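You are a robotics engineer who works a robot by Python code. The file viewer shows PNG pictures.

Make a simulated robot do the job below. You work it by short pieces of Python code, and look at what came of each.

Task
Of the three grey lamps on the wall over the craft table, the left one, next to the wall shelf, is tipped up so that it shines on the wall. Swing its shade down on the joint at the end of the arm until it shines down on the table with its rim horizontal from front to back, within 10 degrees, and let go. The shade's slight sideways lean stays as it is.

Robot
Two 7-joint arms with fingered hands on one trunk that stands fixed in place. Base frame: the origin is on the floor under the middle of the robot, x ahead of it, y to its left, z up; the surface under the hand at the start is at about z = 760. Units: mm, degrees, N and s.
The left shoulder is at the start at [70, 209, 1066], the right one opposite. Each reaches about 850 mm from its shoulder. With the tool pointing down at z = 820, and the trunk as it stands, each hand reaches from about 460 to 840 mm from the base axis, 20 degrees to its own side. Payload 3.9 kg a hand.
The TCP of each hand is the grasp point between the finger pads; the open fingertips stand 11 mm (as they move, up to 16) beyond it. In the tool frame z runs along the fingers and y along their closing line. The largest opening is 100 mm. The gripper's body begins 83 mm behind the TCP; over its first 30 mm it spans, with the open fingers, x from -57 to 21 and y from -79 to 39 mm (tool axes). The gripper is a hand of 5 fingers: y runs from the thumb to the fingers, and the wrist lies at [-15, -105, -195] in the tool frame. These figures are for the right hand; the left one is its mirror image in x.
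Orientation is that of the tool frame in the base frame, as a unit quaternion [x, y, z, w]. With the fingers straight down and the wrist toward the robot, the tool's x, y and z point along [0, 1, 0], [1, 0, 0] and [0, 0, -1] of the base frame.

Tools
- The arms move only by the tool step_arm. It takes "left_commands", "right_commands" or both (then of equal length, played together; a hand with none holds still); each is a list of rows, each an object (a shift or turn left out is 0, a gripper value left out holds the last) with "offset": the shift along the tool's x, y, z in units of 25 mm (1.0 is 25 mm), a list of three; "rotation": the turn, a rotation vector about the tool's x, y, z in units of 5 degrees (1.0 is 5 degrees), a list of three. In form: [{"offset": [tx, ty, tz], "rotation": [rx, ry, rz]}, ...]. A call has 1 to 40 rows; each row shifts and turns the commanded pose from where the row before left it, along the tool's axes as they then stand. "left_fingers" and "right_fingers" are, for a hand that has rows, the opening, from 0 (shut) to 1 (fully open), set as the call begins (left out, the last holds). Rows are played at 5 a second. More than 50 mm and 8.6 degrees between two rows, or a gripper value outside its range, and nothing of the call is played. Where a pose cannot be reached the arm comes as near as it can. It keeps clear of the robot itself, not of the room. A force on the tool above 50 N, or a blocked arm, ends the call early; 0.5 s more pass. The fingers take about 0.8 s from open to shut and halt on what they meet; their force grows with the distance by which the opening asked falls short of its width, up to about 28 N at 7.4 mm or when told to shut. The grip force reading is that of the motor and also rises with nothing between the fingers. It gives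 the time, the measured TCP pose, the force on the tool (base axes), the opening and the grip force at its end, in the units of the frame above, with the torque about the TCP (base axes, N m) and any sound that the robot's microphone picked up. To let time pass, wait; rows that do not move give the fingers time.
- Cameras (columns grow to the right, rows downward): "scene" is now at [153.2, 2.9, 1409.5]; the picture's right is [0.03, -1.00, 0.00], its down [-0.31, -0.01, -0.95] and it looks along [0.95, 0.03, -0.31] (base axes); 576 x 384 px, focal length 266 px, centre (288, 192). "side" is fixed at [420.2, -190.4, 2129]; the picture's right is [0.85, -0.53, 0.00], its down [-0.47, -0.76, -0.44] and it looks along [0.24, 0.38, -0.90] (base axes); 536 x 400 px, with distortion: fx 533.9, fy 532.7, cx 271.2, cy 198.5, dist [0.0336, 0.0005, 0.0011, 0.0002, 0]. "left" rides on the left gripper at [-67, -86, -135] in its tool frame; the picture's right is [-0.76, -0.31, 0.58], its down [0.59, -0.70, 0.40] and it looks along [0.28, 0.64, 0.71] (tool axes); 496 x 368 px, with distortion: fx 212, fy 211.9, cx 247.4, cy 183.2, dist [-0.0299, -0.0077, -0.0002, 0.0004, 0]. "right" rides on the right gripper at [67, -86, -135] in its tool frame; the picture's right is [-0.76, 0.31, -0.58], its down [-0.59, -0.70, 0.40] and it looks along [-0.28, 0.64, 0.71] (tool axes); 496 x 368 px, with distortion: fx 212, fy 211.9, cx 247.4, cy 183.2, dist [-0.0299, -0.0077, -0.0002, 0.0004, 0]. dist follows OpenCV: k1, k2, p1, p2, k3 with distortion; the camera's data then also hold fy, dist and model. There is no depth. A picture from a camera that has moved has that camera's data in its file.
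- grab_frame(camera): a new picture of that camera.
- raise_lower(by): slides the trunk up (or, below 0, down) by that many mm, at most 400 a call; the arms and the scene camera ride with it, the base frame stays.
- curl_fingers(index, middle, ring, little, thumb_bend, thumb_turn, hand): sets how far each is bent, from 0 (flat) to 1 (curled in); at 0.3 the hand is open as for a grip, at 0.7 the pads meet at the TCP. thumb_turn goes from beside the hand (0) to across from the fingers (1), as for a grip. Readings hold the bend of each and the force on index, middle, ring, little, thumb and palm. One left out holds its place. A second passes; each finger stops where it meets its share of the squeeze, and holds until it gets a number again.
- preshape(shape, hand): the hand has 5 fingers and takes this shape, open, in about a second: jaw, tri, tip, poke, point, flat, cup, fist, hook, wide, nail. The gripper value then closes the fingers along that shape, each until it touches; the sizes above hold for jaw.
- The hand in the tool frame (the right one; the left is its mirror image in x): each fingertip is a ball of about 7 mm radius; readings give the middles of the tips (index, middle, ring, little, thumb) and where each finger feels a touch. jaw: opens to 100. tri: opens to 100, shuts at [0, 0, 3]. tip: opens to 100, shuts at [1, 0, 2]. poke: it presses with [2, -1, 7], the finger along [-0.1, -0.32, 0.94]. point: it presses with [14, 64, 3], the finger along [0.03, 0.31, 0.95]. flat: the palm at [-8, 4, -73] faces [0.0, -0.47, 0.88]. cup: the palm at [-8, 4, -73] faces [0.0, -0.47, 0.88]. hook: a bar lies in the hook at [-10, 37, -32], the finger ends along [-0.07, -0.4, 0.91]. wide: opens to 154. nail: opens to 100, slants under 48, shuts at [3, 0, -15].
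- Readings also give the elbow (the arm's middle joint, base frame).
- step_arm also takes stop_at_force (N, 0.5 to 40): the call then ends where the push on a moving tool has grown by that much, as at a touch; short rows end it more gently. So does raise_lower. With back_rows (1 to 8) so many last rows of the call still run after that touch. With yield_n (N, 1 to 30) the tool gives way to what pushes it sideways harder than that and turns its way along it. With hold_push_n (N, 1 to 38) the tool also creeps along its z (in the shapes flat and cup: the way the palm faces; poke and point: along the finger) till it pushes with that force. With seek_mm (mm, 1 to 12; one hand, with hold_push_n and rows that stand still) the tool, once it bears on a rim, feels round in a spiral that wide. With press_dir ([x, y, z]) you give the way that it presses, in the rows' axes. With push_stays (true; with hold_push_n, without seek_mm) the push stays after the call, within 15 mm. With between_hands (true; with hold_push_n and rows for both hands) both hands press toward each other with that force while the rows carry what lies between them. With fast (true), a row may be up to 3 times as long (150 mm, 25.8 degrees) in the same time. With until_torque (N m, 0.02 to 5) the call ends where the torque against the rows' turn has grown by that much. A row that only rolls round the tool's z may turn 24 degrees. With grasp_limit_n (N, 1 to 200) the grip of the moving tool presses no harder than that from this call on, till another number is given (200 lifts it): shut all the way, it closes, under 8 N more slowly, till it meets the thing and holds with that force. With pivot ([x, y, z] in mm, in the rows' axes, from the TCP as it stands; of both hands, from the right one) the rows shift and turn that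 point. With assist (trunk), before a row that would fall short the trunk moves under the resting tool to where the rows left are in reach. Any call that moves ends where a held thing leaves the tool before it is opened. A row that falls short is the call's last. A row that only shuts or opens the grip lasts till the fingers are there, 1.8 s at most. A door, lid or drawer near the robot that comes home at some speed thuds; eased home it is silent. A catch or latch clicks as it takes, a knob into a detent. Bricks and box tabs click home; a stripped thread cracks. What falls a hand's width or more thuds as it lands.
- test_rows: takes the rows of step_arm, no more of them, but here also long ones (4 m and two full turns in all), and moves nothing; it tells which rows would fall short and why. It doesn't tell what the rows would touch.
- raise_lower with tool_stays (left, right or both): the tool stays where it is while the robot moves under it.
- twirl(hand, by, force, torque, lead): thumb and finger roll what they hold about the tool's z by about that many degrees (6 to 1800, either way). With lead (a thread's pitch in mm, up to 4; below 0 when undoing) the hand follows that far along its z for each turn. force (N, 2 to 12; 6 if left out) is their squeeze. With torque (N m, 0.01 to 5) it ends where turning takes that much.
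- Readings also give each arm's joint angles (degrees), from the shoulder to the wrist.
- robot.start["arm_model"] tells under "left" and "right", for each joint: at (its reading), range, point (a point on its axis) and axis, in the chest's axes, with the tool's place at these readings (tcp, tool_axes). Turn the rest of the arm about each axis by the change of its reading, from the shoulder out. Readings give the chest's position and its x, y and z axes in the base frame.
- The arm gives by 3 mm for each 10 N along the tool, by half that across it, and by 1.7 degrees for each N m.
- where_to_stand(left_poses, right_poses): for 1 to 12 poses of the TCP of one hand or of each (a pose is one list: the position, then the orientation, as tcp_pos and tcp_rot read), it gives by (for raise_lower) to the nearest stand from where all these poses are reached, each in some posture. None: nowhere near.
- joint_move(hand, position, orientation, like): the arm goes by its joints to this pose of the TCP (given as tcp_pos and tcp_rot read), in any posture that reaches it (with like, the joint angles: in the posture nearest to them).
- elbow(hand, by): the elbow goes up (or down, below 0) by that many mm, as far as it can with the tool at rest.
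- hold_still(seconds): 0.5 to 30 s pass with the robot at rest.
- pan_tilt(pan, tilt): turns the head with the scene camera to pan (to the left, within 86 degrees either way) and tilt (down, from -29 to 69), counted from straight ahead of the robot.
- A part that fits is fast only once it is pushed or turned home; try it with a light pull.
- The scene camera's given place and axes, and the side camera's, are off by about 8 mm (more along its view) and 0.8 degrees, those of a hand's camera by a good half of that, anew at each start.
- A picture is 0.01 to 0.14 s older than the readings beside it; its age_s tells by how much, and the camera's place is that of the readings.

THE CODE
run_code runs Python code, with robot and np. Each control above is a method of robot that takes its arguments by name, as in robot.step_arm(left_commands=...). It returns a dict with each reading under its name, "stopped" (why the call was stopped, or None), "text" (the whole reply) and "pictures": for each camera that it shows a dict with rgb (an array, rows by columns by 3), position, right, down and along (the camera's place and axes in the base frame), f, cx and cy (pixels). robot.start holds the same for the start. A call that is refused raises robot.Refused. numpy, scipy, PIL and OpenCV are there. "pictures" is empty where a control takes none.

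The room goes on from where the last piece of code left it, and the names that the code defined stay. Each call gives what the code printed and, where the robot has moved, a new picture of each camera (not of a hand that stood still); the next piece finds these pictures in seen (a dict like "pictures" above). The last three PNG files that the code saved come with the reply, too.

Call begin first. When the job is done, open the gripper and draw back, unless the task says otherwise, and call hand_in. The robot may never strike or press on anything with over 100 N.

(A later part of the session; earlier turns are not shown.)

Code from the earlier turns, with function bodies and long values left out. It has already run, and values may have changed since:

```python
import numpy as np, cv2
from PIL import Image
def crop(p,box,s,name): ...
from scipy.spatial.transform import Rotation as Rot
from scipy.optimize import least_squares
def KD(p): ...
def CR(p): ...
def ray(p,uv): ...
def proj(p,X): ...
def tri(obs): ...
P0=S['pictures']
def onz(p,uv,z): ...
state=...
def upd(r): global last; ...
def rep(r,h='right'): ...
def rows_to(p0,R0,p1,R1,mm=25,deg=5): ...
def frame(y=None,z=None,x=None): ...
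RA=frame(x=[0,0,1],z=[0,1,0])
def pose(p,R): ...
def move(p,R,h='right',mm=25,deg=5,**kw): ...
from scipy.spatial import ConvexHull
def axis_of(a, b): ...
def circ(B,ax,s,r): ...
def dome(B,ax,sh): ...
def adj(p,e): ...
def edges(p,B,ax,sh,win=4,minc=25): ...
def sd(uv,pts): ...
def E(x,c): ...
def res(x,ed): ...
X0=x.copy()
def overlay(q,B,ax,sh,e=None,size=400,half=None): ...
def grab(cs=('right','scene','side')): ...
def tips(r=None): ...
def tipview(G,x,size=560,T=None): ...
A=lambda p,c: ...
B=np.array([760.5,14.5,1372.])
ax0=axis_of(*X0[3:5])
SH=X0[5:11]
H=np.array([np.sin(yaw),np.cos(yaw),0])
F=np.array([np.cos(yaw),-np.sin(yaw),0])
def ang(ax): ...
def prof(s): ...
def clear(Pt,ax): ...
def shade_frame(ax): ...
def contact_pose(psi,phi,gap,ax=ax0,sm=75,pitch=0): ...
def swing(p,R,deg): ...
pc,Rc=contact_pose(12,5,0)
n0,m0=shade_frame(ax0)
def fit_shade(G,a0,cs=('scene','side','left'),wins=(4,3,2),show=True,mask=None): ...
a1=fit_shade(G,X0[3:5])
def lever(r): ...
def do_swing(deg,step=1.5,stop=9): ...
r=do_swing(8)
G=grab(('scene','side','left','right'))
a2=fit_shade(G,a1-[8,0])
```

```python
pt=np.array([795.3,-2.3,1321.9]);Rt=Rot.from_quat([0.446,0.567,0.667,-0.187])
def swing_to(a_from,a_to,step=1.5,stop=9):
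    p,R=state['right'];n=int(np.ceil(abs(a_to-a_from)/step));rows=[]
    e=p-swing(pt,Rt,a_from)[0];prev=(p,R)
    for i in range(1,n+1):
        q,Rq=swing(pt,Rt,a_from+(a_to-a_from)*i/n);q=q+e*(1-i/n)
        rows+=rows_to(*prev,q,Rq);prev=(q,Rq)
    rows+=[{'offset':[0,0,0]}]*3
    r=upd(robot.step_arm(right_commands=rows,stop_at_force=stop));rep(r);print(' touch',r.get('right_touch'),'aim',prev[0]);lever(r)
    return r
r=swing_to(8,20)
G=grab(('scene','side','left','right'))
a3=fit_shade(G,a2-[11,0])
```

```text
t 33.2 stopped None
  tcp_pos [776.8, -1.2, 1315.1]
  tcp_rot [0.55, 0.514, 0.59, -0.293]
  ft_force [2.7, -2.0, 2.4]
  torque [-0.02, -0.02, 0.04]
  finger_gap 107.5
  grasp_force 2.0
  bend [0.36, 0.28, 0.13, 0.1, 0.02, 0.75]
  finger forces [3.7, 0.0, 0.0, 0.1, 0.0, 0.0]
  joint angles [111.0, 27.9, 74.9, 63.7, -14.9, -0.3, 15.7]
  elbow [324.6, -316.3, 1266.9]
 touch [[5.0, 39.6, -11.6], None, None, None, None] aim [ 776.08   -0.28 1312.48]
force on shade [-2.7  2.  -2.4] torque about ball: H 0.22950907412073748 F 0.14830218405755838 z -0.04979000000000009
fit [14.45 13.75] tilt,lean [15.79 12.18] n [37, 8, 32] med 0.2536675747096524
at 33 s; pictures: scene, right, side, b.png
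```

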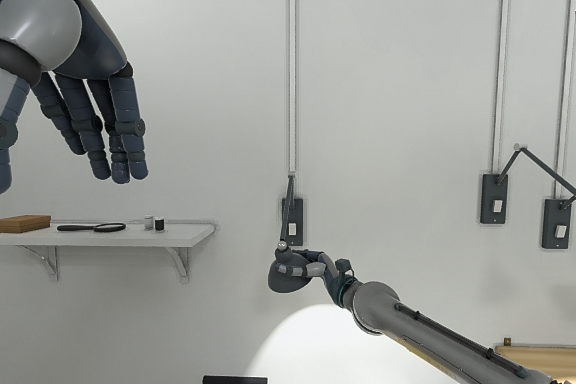

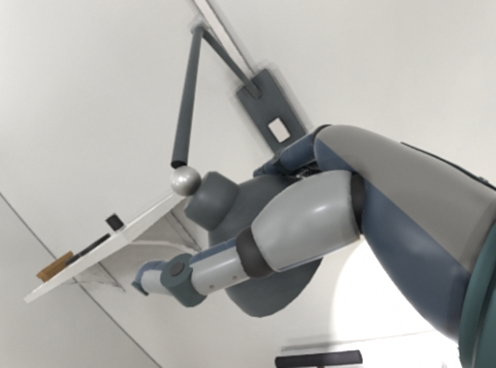

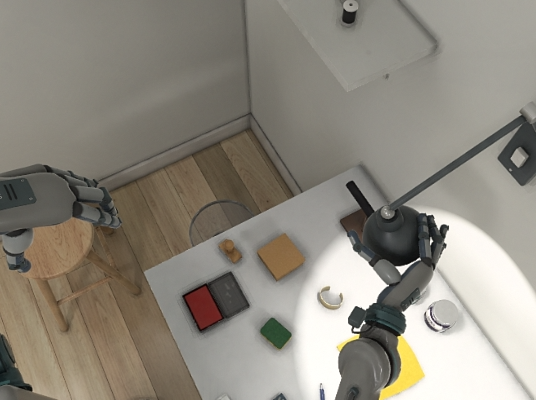

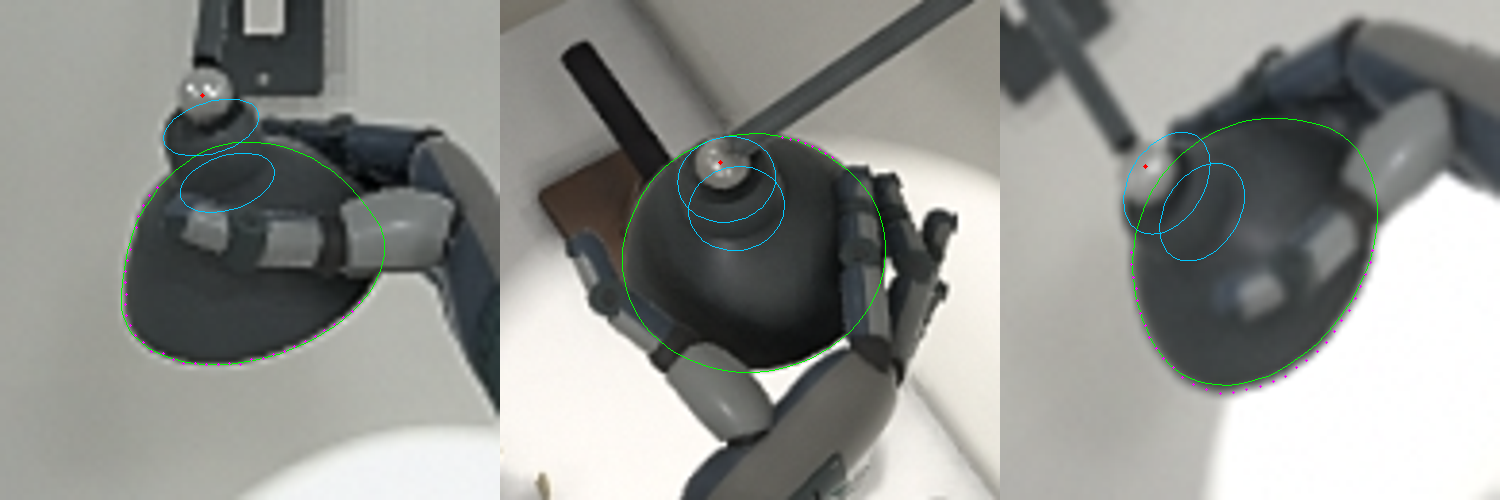

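```python
r=swing_to(20,32)
G=grab(('scene','side','left','right'))
a4=fit_shade(G,a3-[12,0])
```

```text
t 35.9 stopped None
  tcp_pos [764.3, 2.0, 1308.7]
  tcp_rot [0.604, 0.474, 0.54, -0.345]
  ft_force [2.7, -1.2, 1.8]
  torque [-0.01, -0.04, 0.06]
  finger_gap 111.3
  grasp_force 1.8
  bend [0.31, 0.28, 0.13, 0.1, 0.02, 0.76]
  finger forces [0.9, 2.7, 0.0, 0.0, 0.0, 0.0]
  joint angles [125.7, 24.2, 54.0, 67.2, -1.4, -3.4, 29.3]
  elbow [300.1, -306.3, 1322.8]
 touch [[5.9, 40.5, -19.1], [-12.8, 55.2, -7.3], None, None, None] aim [ 763.4     1.05 1310.24]
force on shade [-2.7  1.2 -1.8] torque about ball: H 0.22789429984245102 F 0.08510477189511134 z -0.08919000000000005
fit [-2.49 12.89] tilt,lean [-1.11 13.08] n [35, 2, 34] med 0.4918995908365673
at 36 s; pictures: scene, right, side, b.png
```

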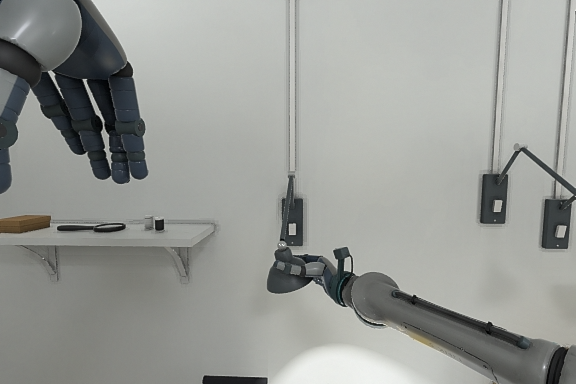

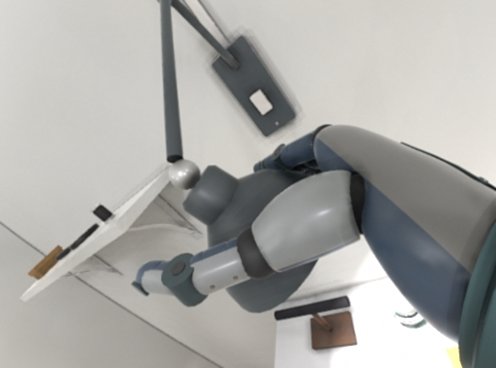

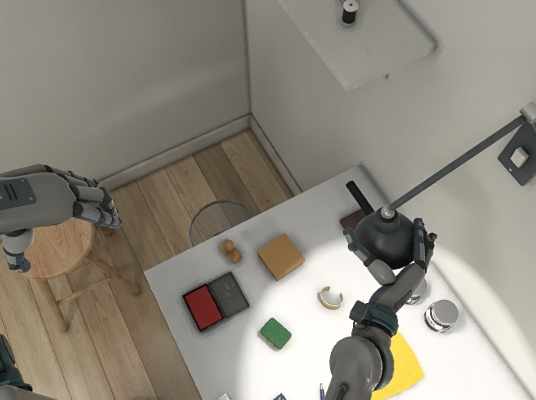

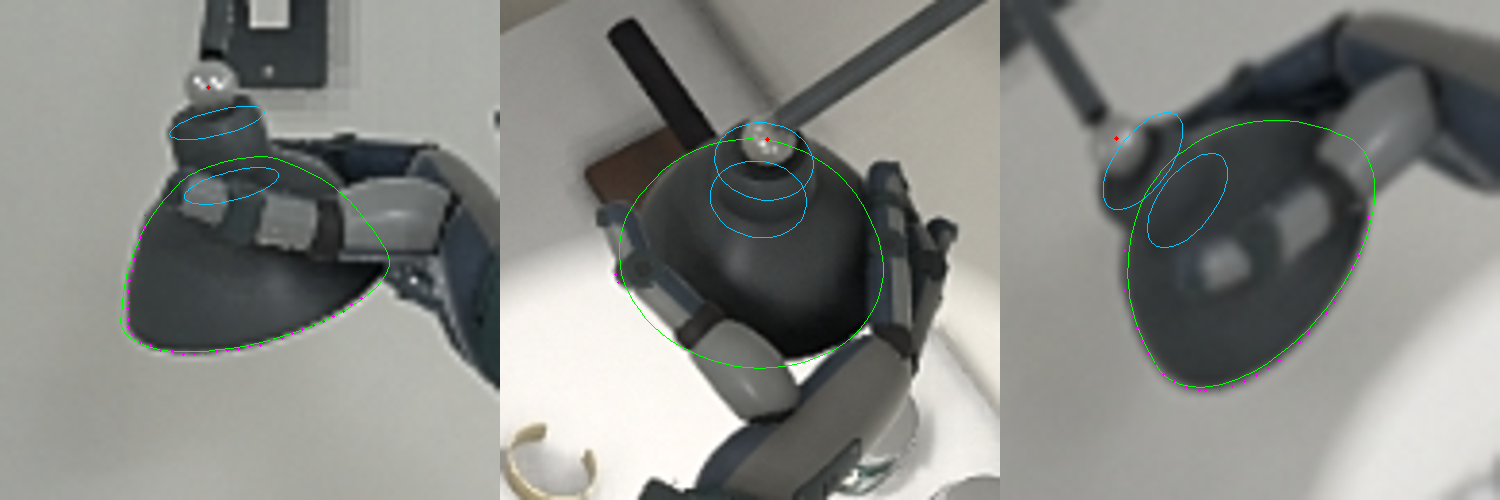

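```python
ax1=Rot.from_rotvec(H*np.radians(34)).apply(ax0);n1,m1=shade_frame(ax1)
p,R=state['right']
r=move(p+n1*13-m1*4,R,mm=3,stop_at_force=6);rep(r)
if not r['stopped']:
    p,R=state['right']
    r=move(p-m1*130,R,mm=6,stop_at_force=3);rep(r)
```

```text
t 37.3 stopped None
  tcp_pos [776.8, -2.0, 1308.7]
  tcp_rot [0.607, 0.473, 0.536, -0.347]
  ft_force [-0.2, 0.5, -0.3]
  torque [-0.01, 0.0, -0.02]
  finger_gap 105.3
  grasp_force 0.1
  bend [0.36, 0.28, 0.13, 0.1, 0.02, 0.75]
  finger forces [0.0, 0.0, 0.1, 0.0, 0.0, 0.0]
  joint angles [123.6, 22.7, 54.9, 62.3, -0.6, -6.9, 29.8]
  elbow [307.5, -296.0, 1314.0]
t 43.0 stopped None
  tcp_pos [760.7, -129.8, 1335.8]
  tcp_rot [0.607, 0.473, 0.537, -0.347]
  ft_force [-0.1, 0.5, 0.6]
  torque [-0.02, 0.01, 0.04]
  finger_gap 105.3
  grasp_force 0.0
  bend [0.36, 0.28, 0.13, 0.1, 0.02, 0.75]
  finger forces [0.1, 0.0, 0.0, 0.1, 0.0, 0.1]
  joint angles [126.7, 37.9, 56.1, 64.5, 0.9, -20.3, 28.0]
  elbow [272.5, -362.6, 1307.8]
at 43 s; pictures: scene, right, side
```

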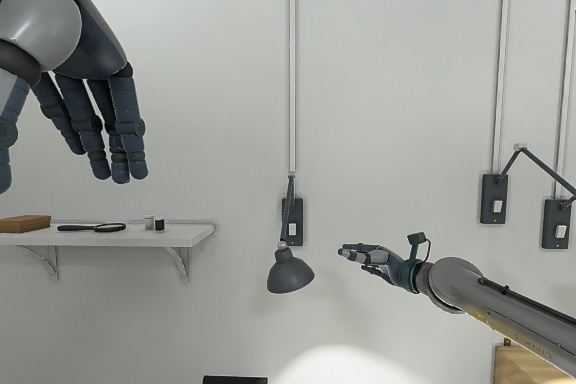

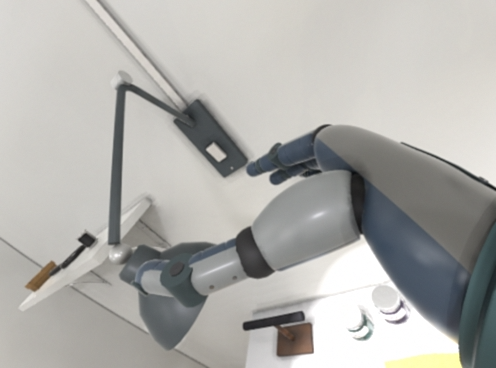

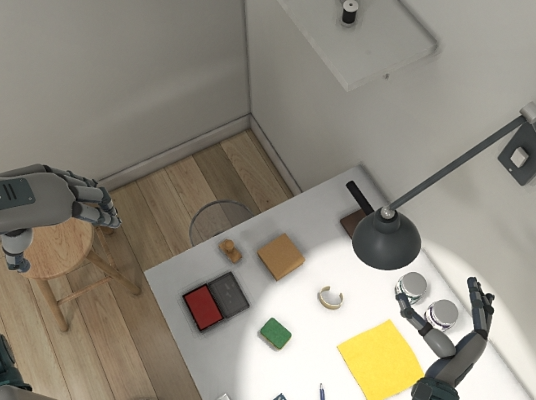

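```python
r=move([715,-175,1320],RA,mm=10,deg=3);rep(r)
robot.preshape(shape='jaw',hand='right')
r=upd(robot.hold_still(seconds=3))
G=grab(('scene','side','left','right'))
cs=('scene','side','left','right')
a=np.array([0.,13.]);dB=np.zeros(3);Q=[adj(G[c],E(X0,c)) for c in cs]
for win in (5,3,2,2):
    ed=[edges(q,X0[:3]+dB,axis_of(*a),SH,win) for q in Q]
    def f(v):
        D=dome(X0[:3]+v[2:],axis_of(*v[:2]),SH);return np.concatenate([sd(proj(q,D),e) for q,e in zip(Q,ed) if len(e)]+[v[2:]/2])
    s=least_squares(f,np.r_[a,dB],loss='soft_l1',f_scale=.4);a=s.x[:2];dB=s.x[2:]
    print(a,dB,'tilt,lean',np.array(ang(axis_of(*a))),[len(e) for e in ed],np.median(abs(s.fun)))
Image.fromarray(np.hstack([overlay(q,X0[:3]+dB,axis_of(*a),SH,e,size=420) for q,e in zip(Q,ed)])).save('b.png')
Image.fromarray(np.hstack([P0['side']['rgb'],G['side']['rgb']])).save('a.png')
```

```text
t 45.1 stopped None
  tcp_pos [716.7, -175.2, 1321.5]
  tcp_rot [0.499, 0.503, 0.501, -0.497]
  ft_force [0.5, 0.0, -0.7]
  torque [0.01, -0.01, -0.01]
  finger_gap 105.3
  grasp_force 0.0
  bend [0.36, 0.28, 0.13, 0.1, 0.02, 0.75]
  finger forces [0.0, 0.0, 0.0, 0.0, 0.0, 0.0]
  joint angles [112.2, 45.9, 73.3, 56.5, 18.5, -51.5, 24.6]
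  elbow [280.2, -397.3, 1252.5]
[ 1.85 14.99] [-0.02  2.04  0.45] tilt,lean [ 3.44 14.71] [54, 70, 50, 70] 0.3137504816615717
[ 1.82 15.16] [0.07 2.22 0.34] tilt,lean [ 3.43 14.88] [54, 69, 51, 72] 0.2726972634776814
[ 1.84 15.1 ] [0.07 2.14 0.37] tilt,lean [ 3.44 14.82] [54, 69, 51, 71] 0.2604312403278968
[ 1.84 15.18] [0.03 2.24 0.36] tilt,lean [ 3.46 14.9 ] [54, 69, 51, 72] 0.25665810886511053
at 49 s; pictures: scene, right, side, b.png, a.png
```

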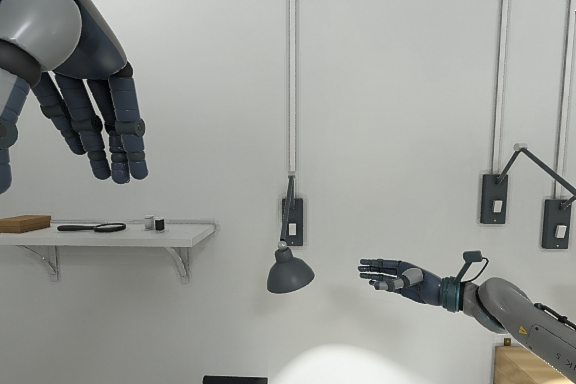

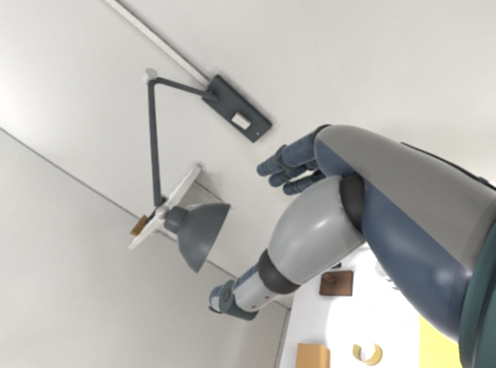

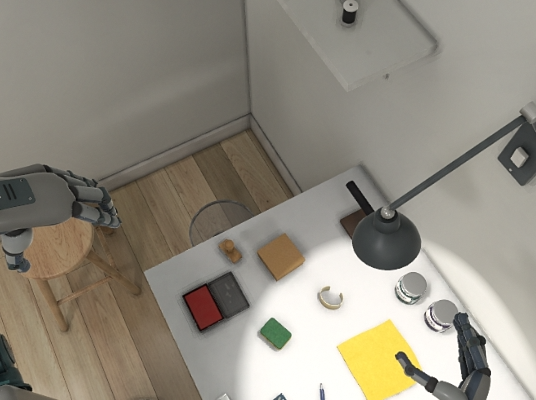

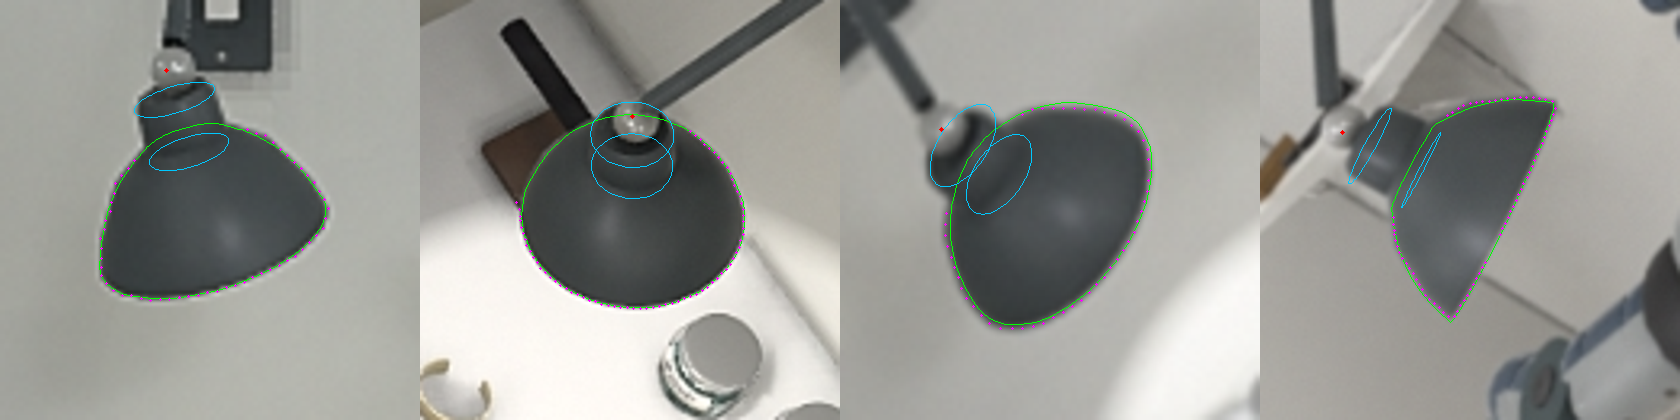

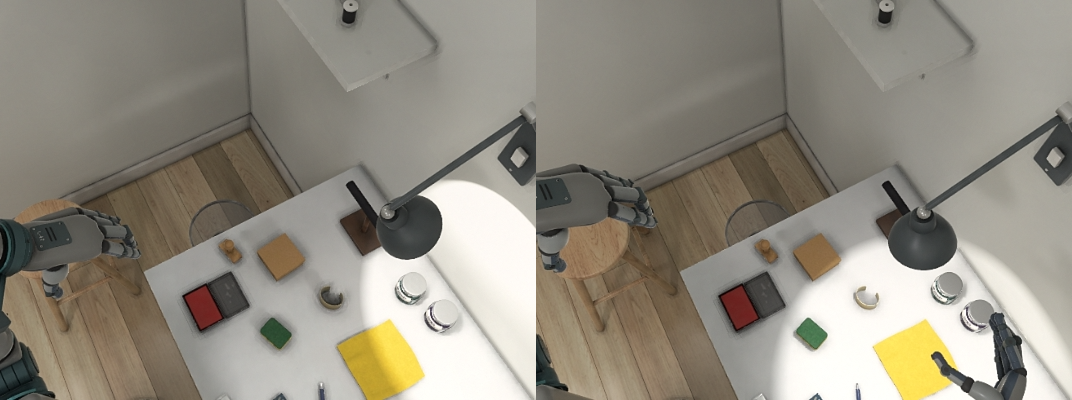

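```python
t=robot.test_rows(right_commands=rows_to(*state['right'],[500,-260,1300],RA))['text'];print(t)
r=move([500,-260,1300],RA,mm=15);rep(r)
r=upd(robot.hold_still(seconds=5))
G2=grab(('scene','side'))
for g in (G,G2):
    q=adj(g['side'],E(X0,'side'));e=edges(q,X0[:3]+dB,axis_of(*a),SH,3)
    s=least_squares(lambda v:sd(proj(q,dome(X0[:3]+dB,axis_of(*v),SH)),e),a,loss='soft_l1',f_scale=.4);print(s.x)
robot.pan_tilt(pan=1.6,tilt=25)
```

```text
every row is in reach
right fingertips at the last pose, as now bent (base frame): [[556.0, -261.0, 1307.0], [557.0, -258.0, 1289.0], [556.0, -261.0, 1273.0], [553.0, -282.0, 1257.0], [442.0, -258.0, 1300.0]]
t 52.6 stopped None
  tcp_pos [500.3, -261.6, 1300.5]
  tcp_rot [0.502, 0.497, 0.5, -0.501]
  ft_force [-0.3, 0.4, 0.0]
  torque [0.0, 0.0, 0.01]
  finger_gap 98.2
  grasp_force 0.1
  bend [0.3, 0.3, 0.31, 0.3, 0.25, 0.98]
  finger forces [0.0, 0.0, 0.0, 0.0, 0.0, 0.1]
  joint angles [129.4, 94.8, 70.2, 106.6, -5.9, -51.0, 43.0]
  elbow [78.3, -496.4, 1173.0]
[ 1.48 15.28]
[ 1.5  15.29]
at 59 s; pictures: scene, right, side
```

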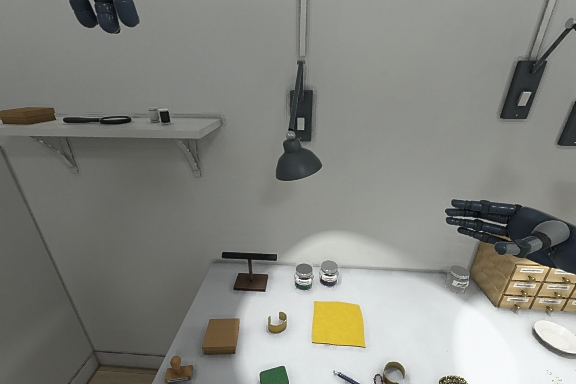

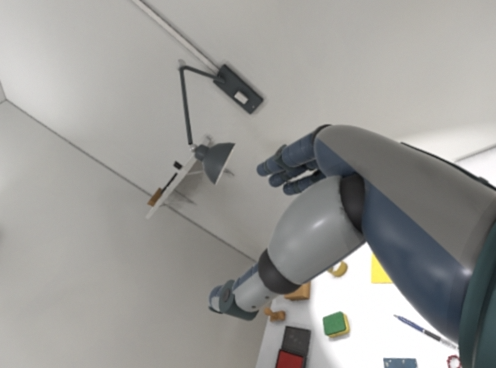

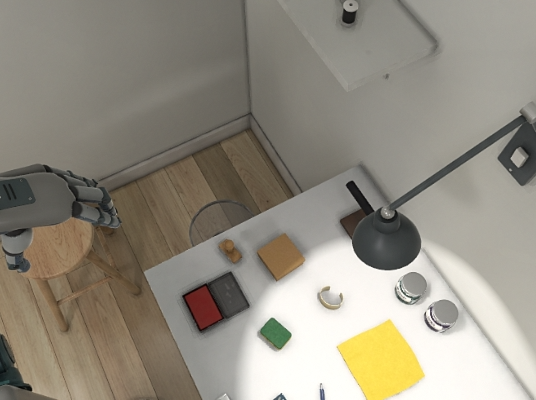

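Request:
hand_in()

```text
Handed in.
```

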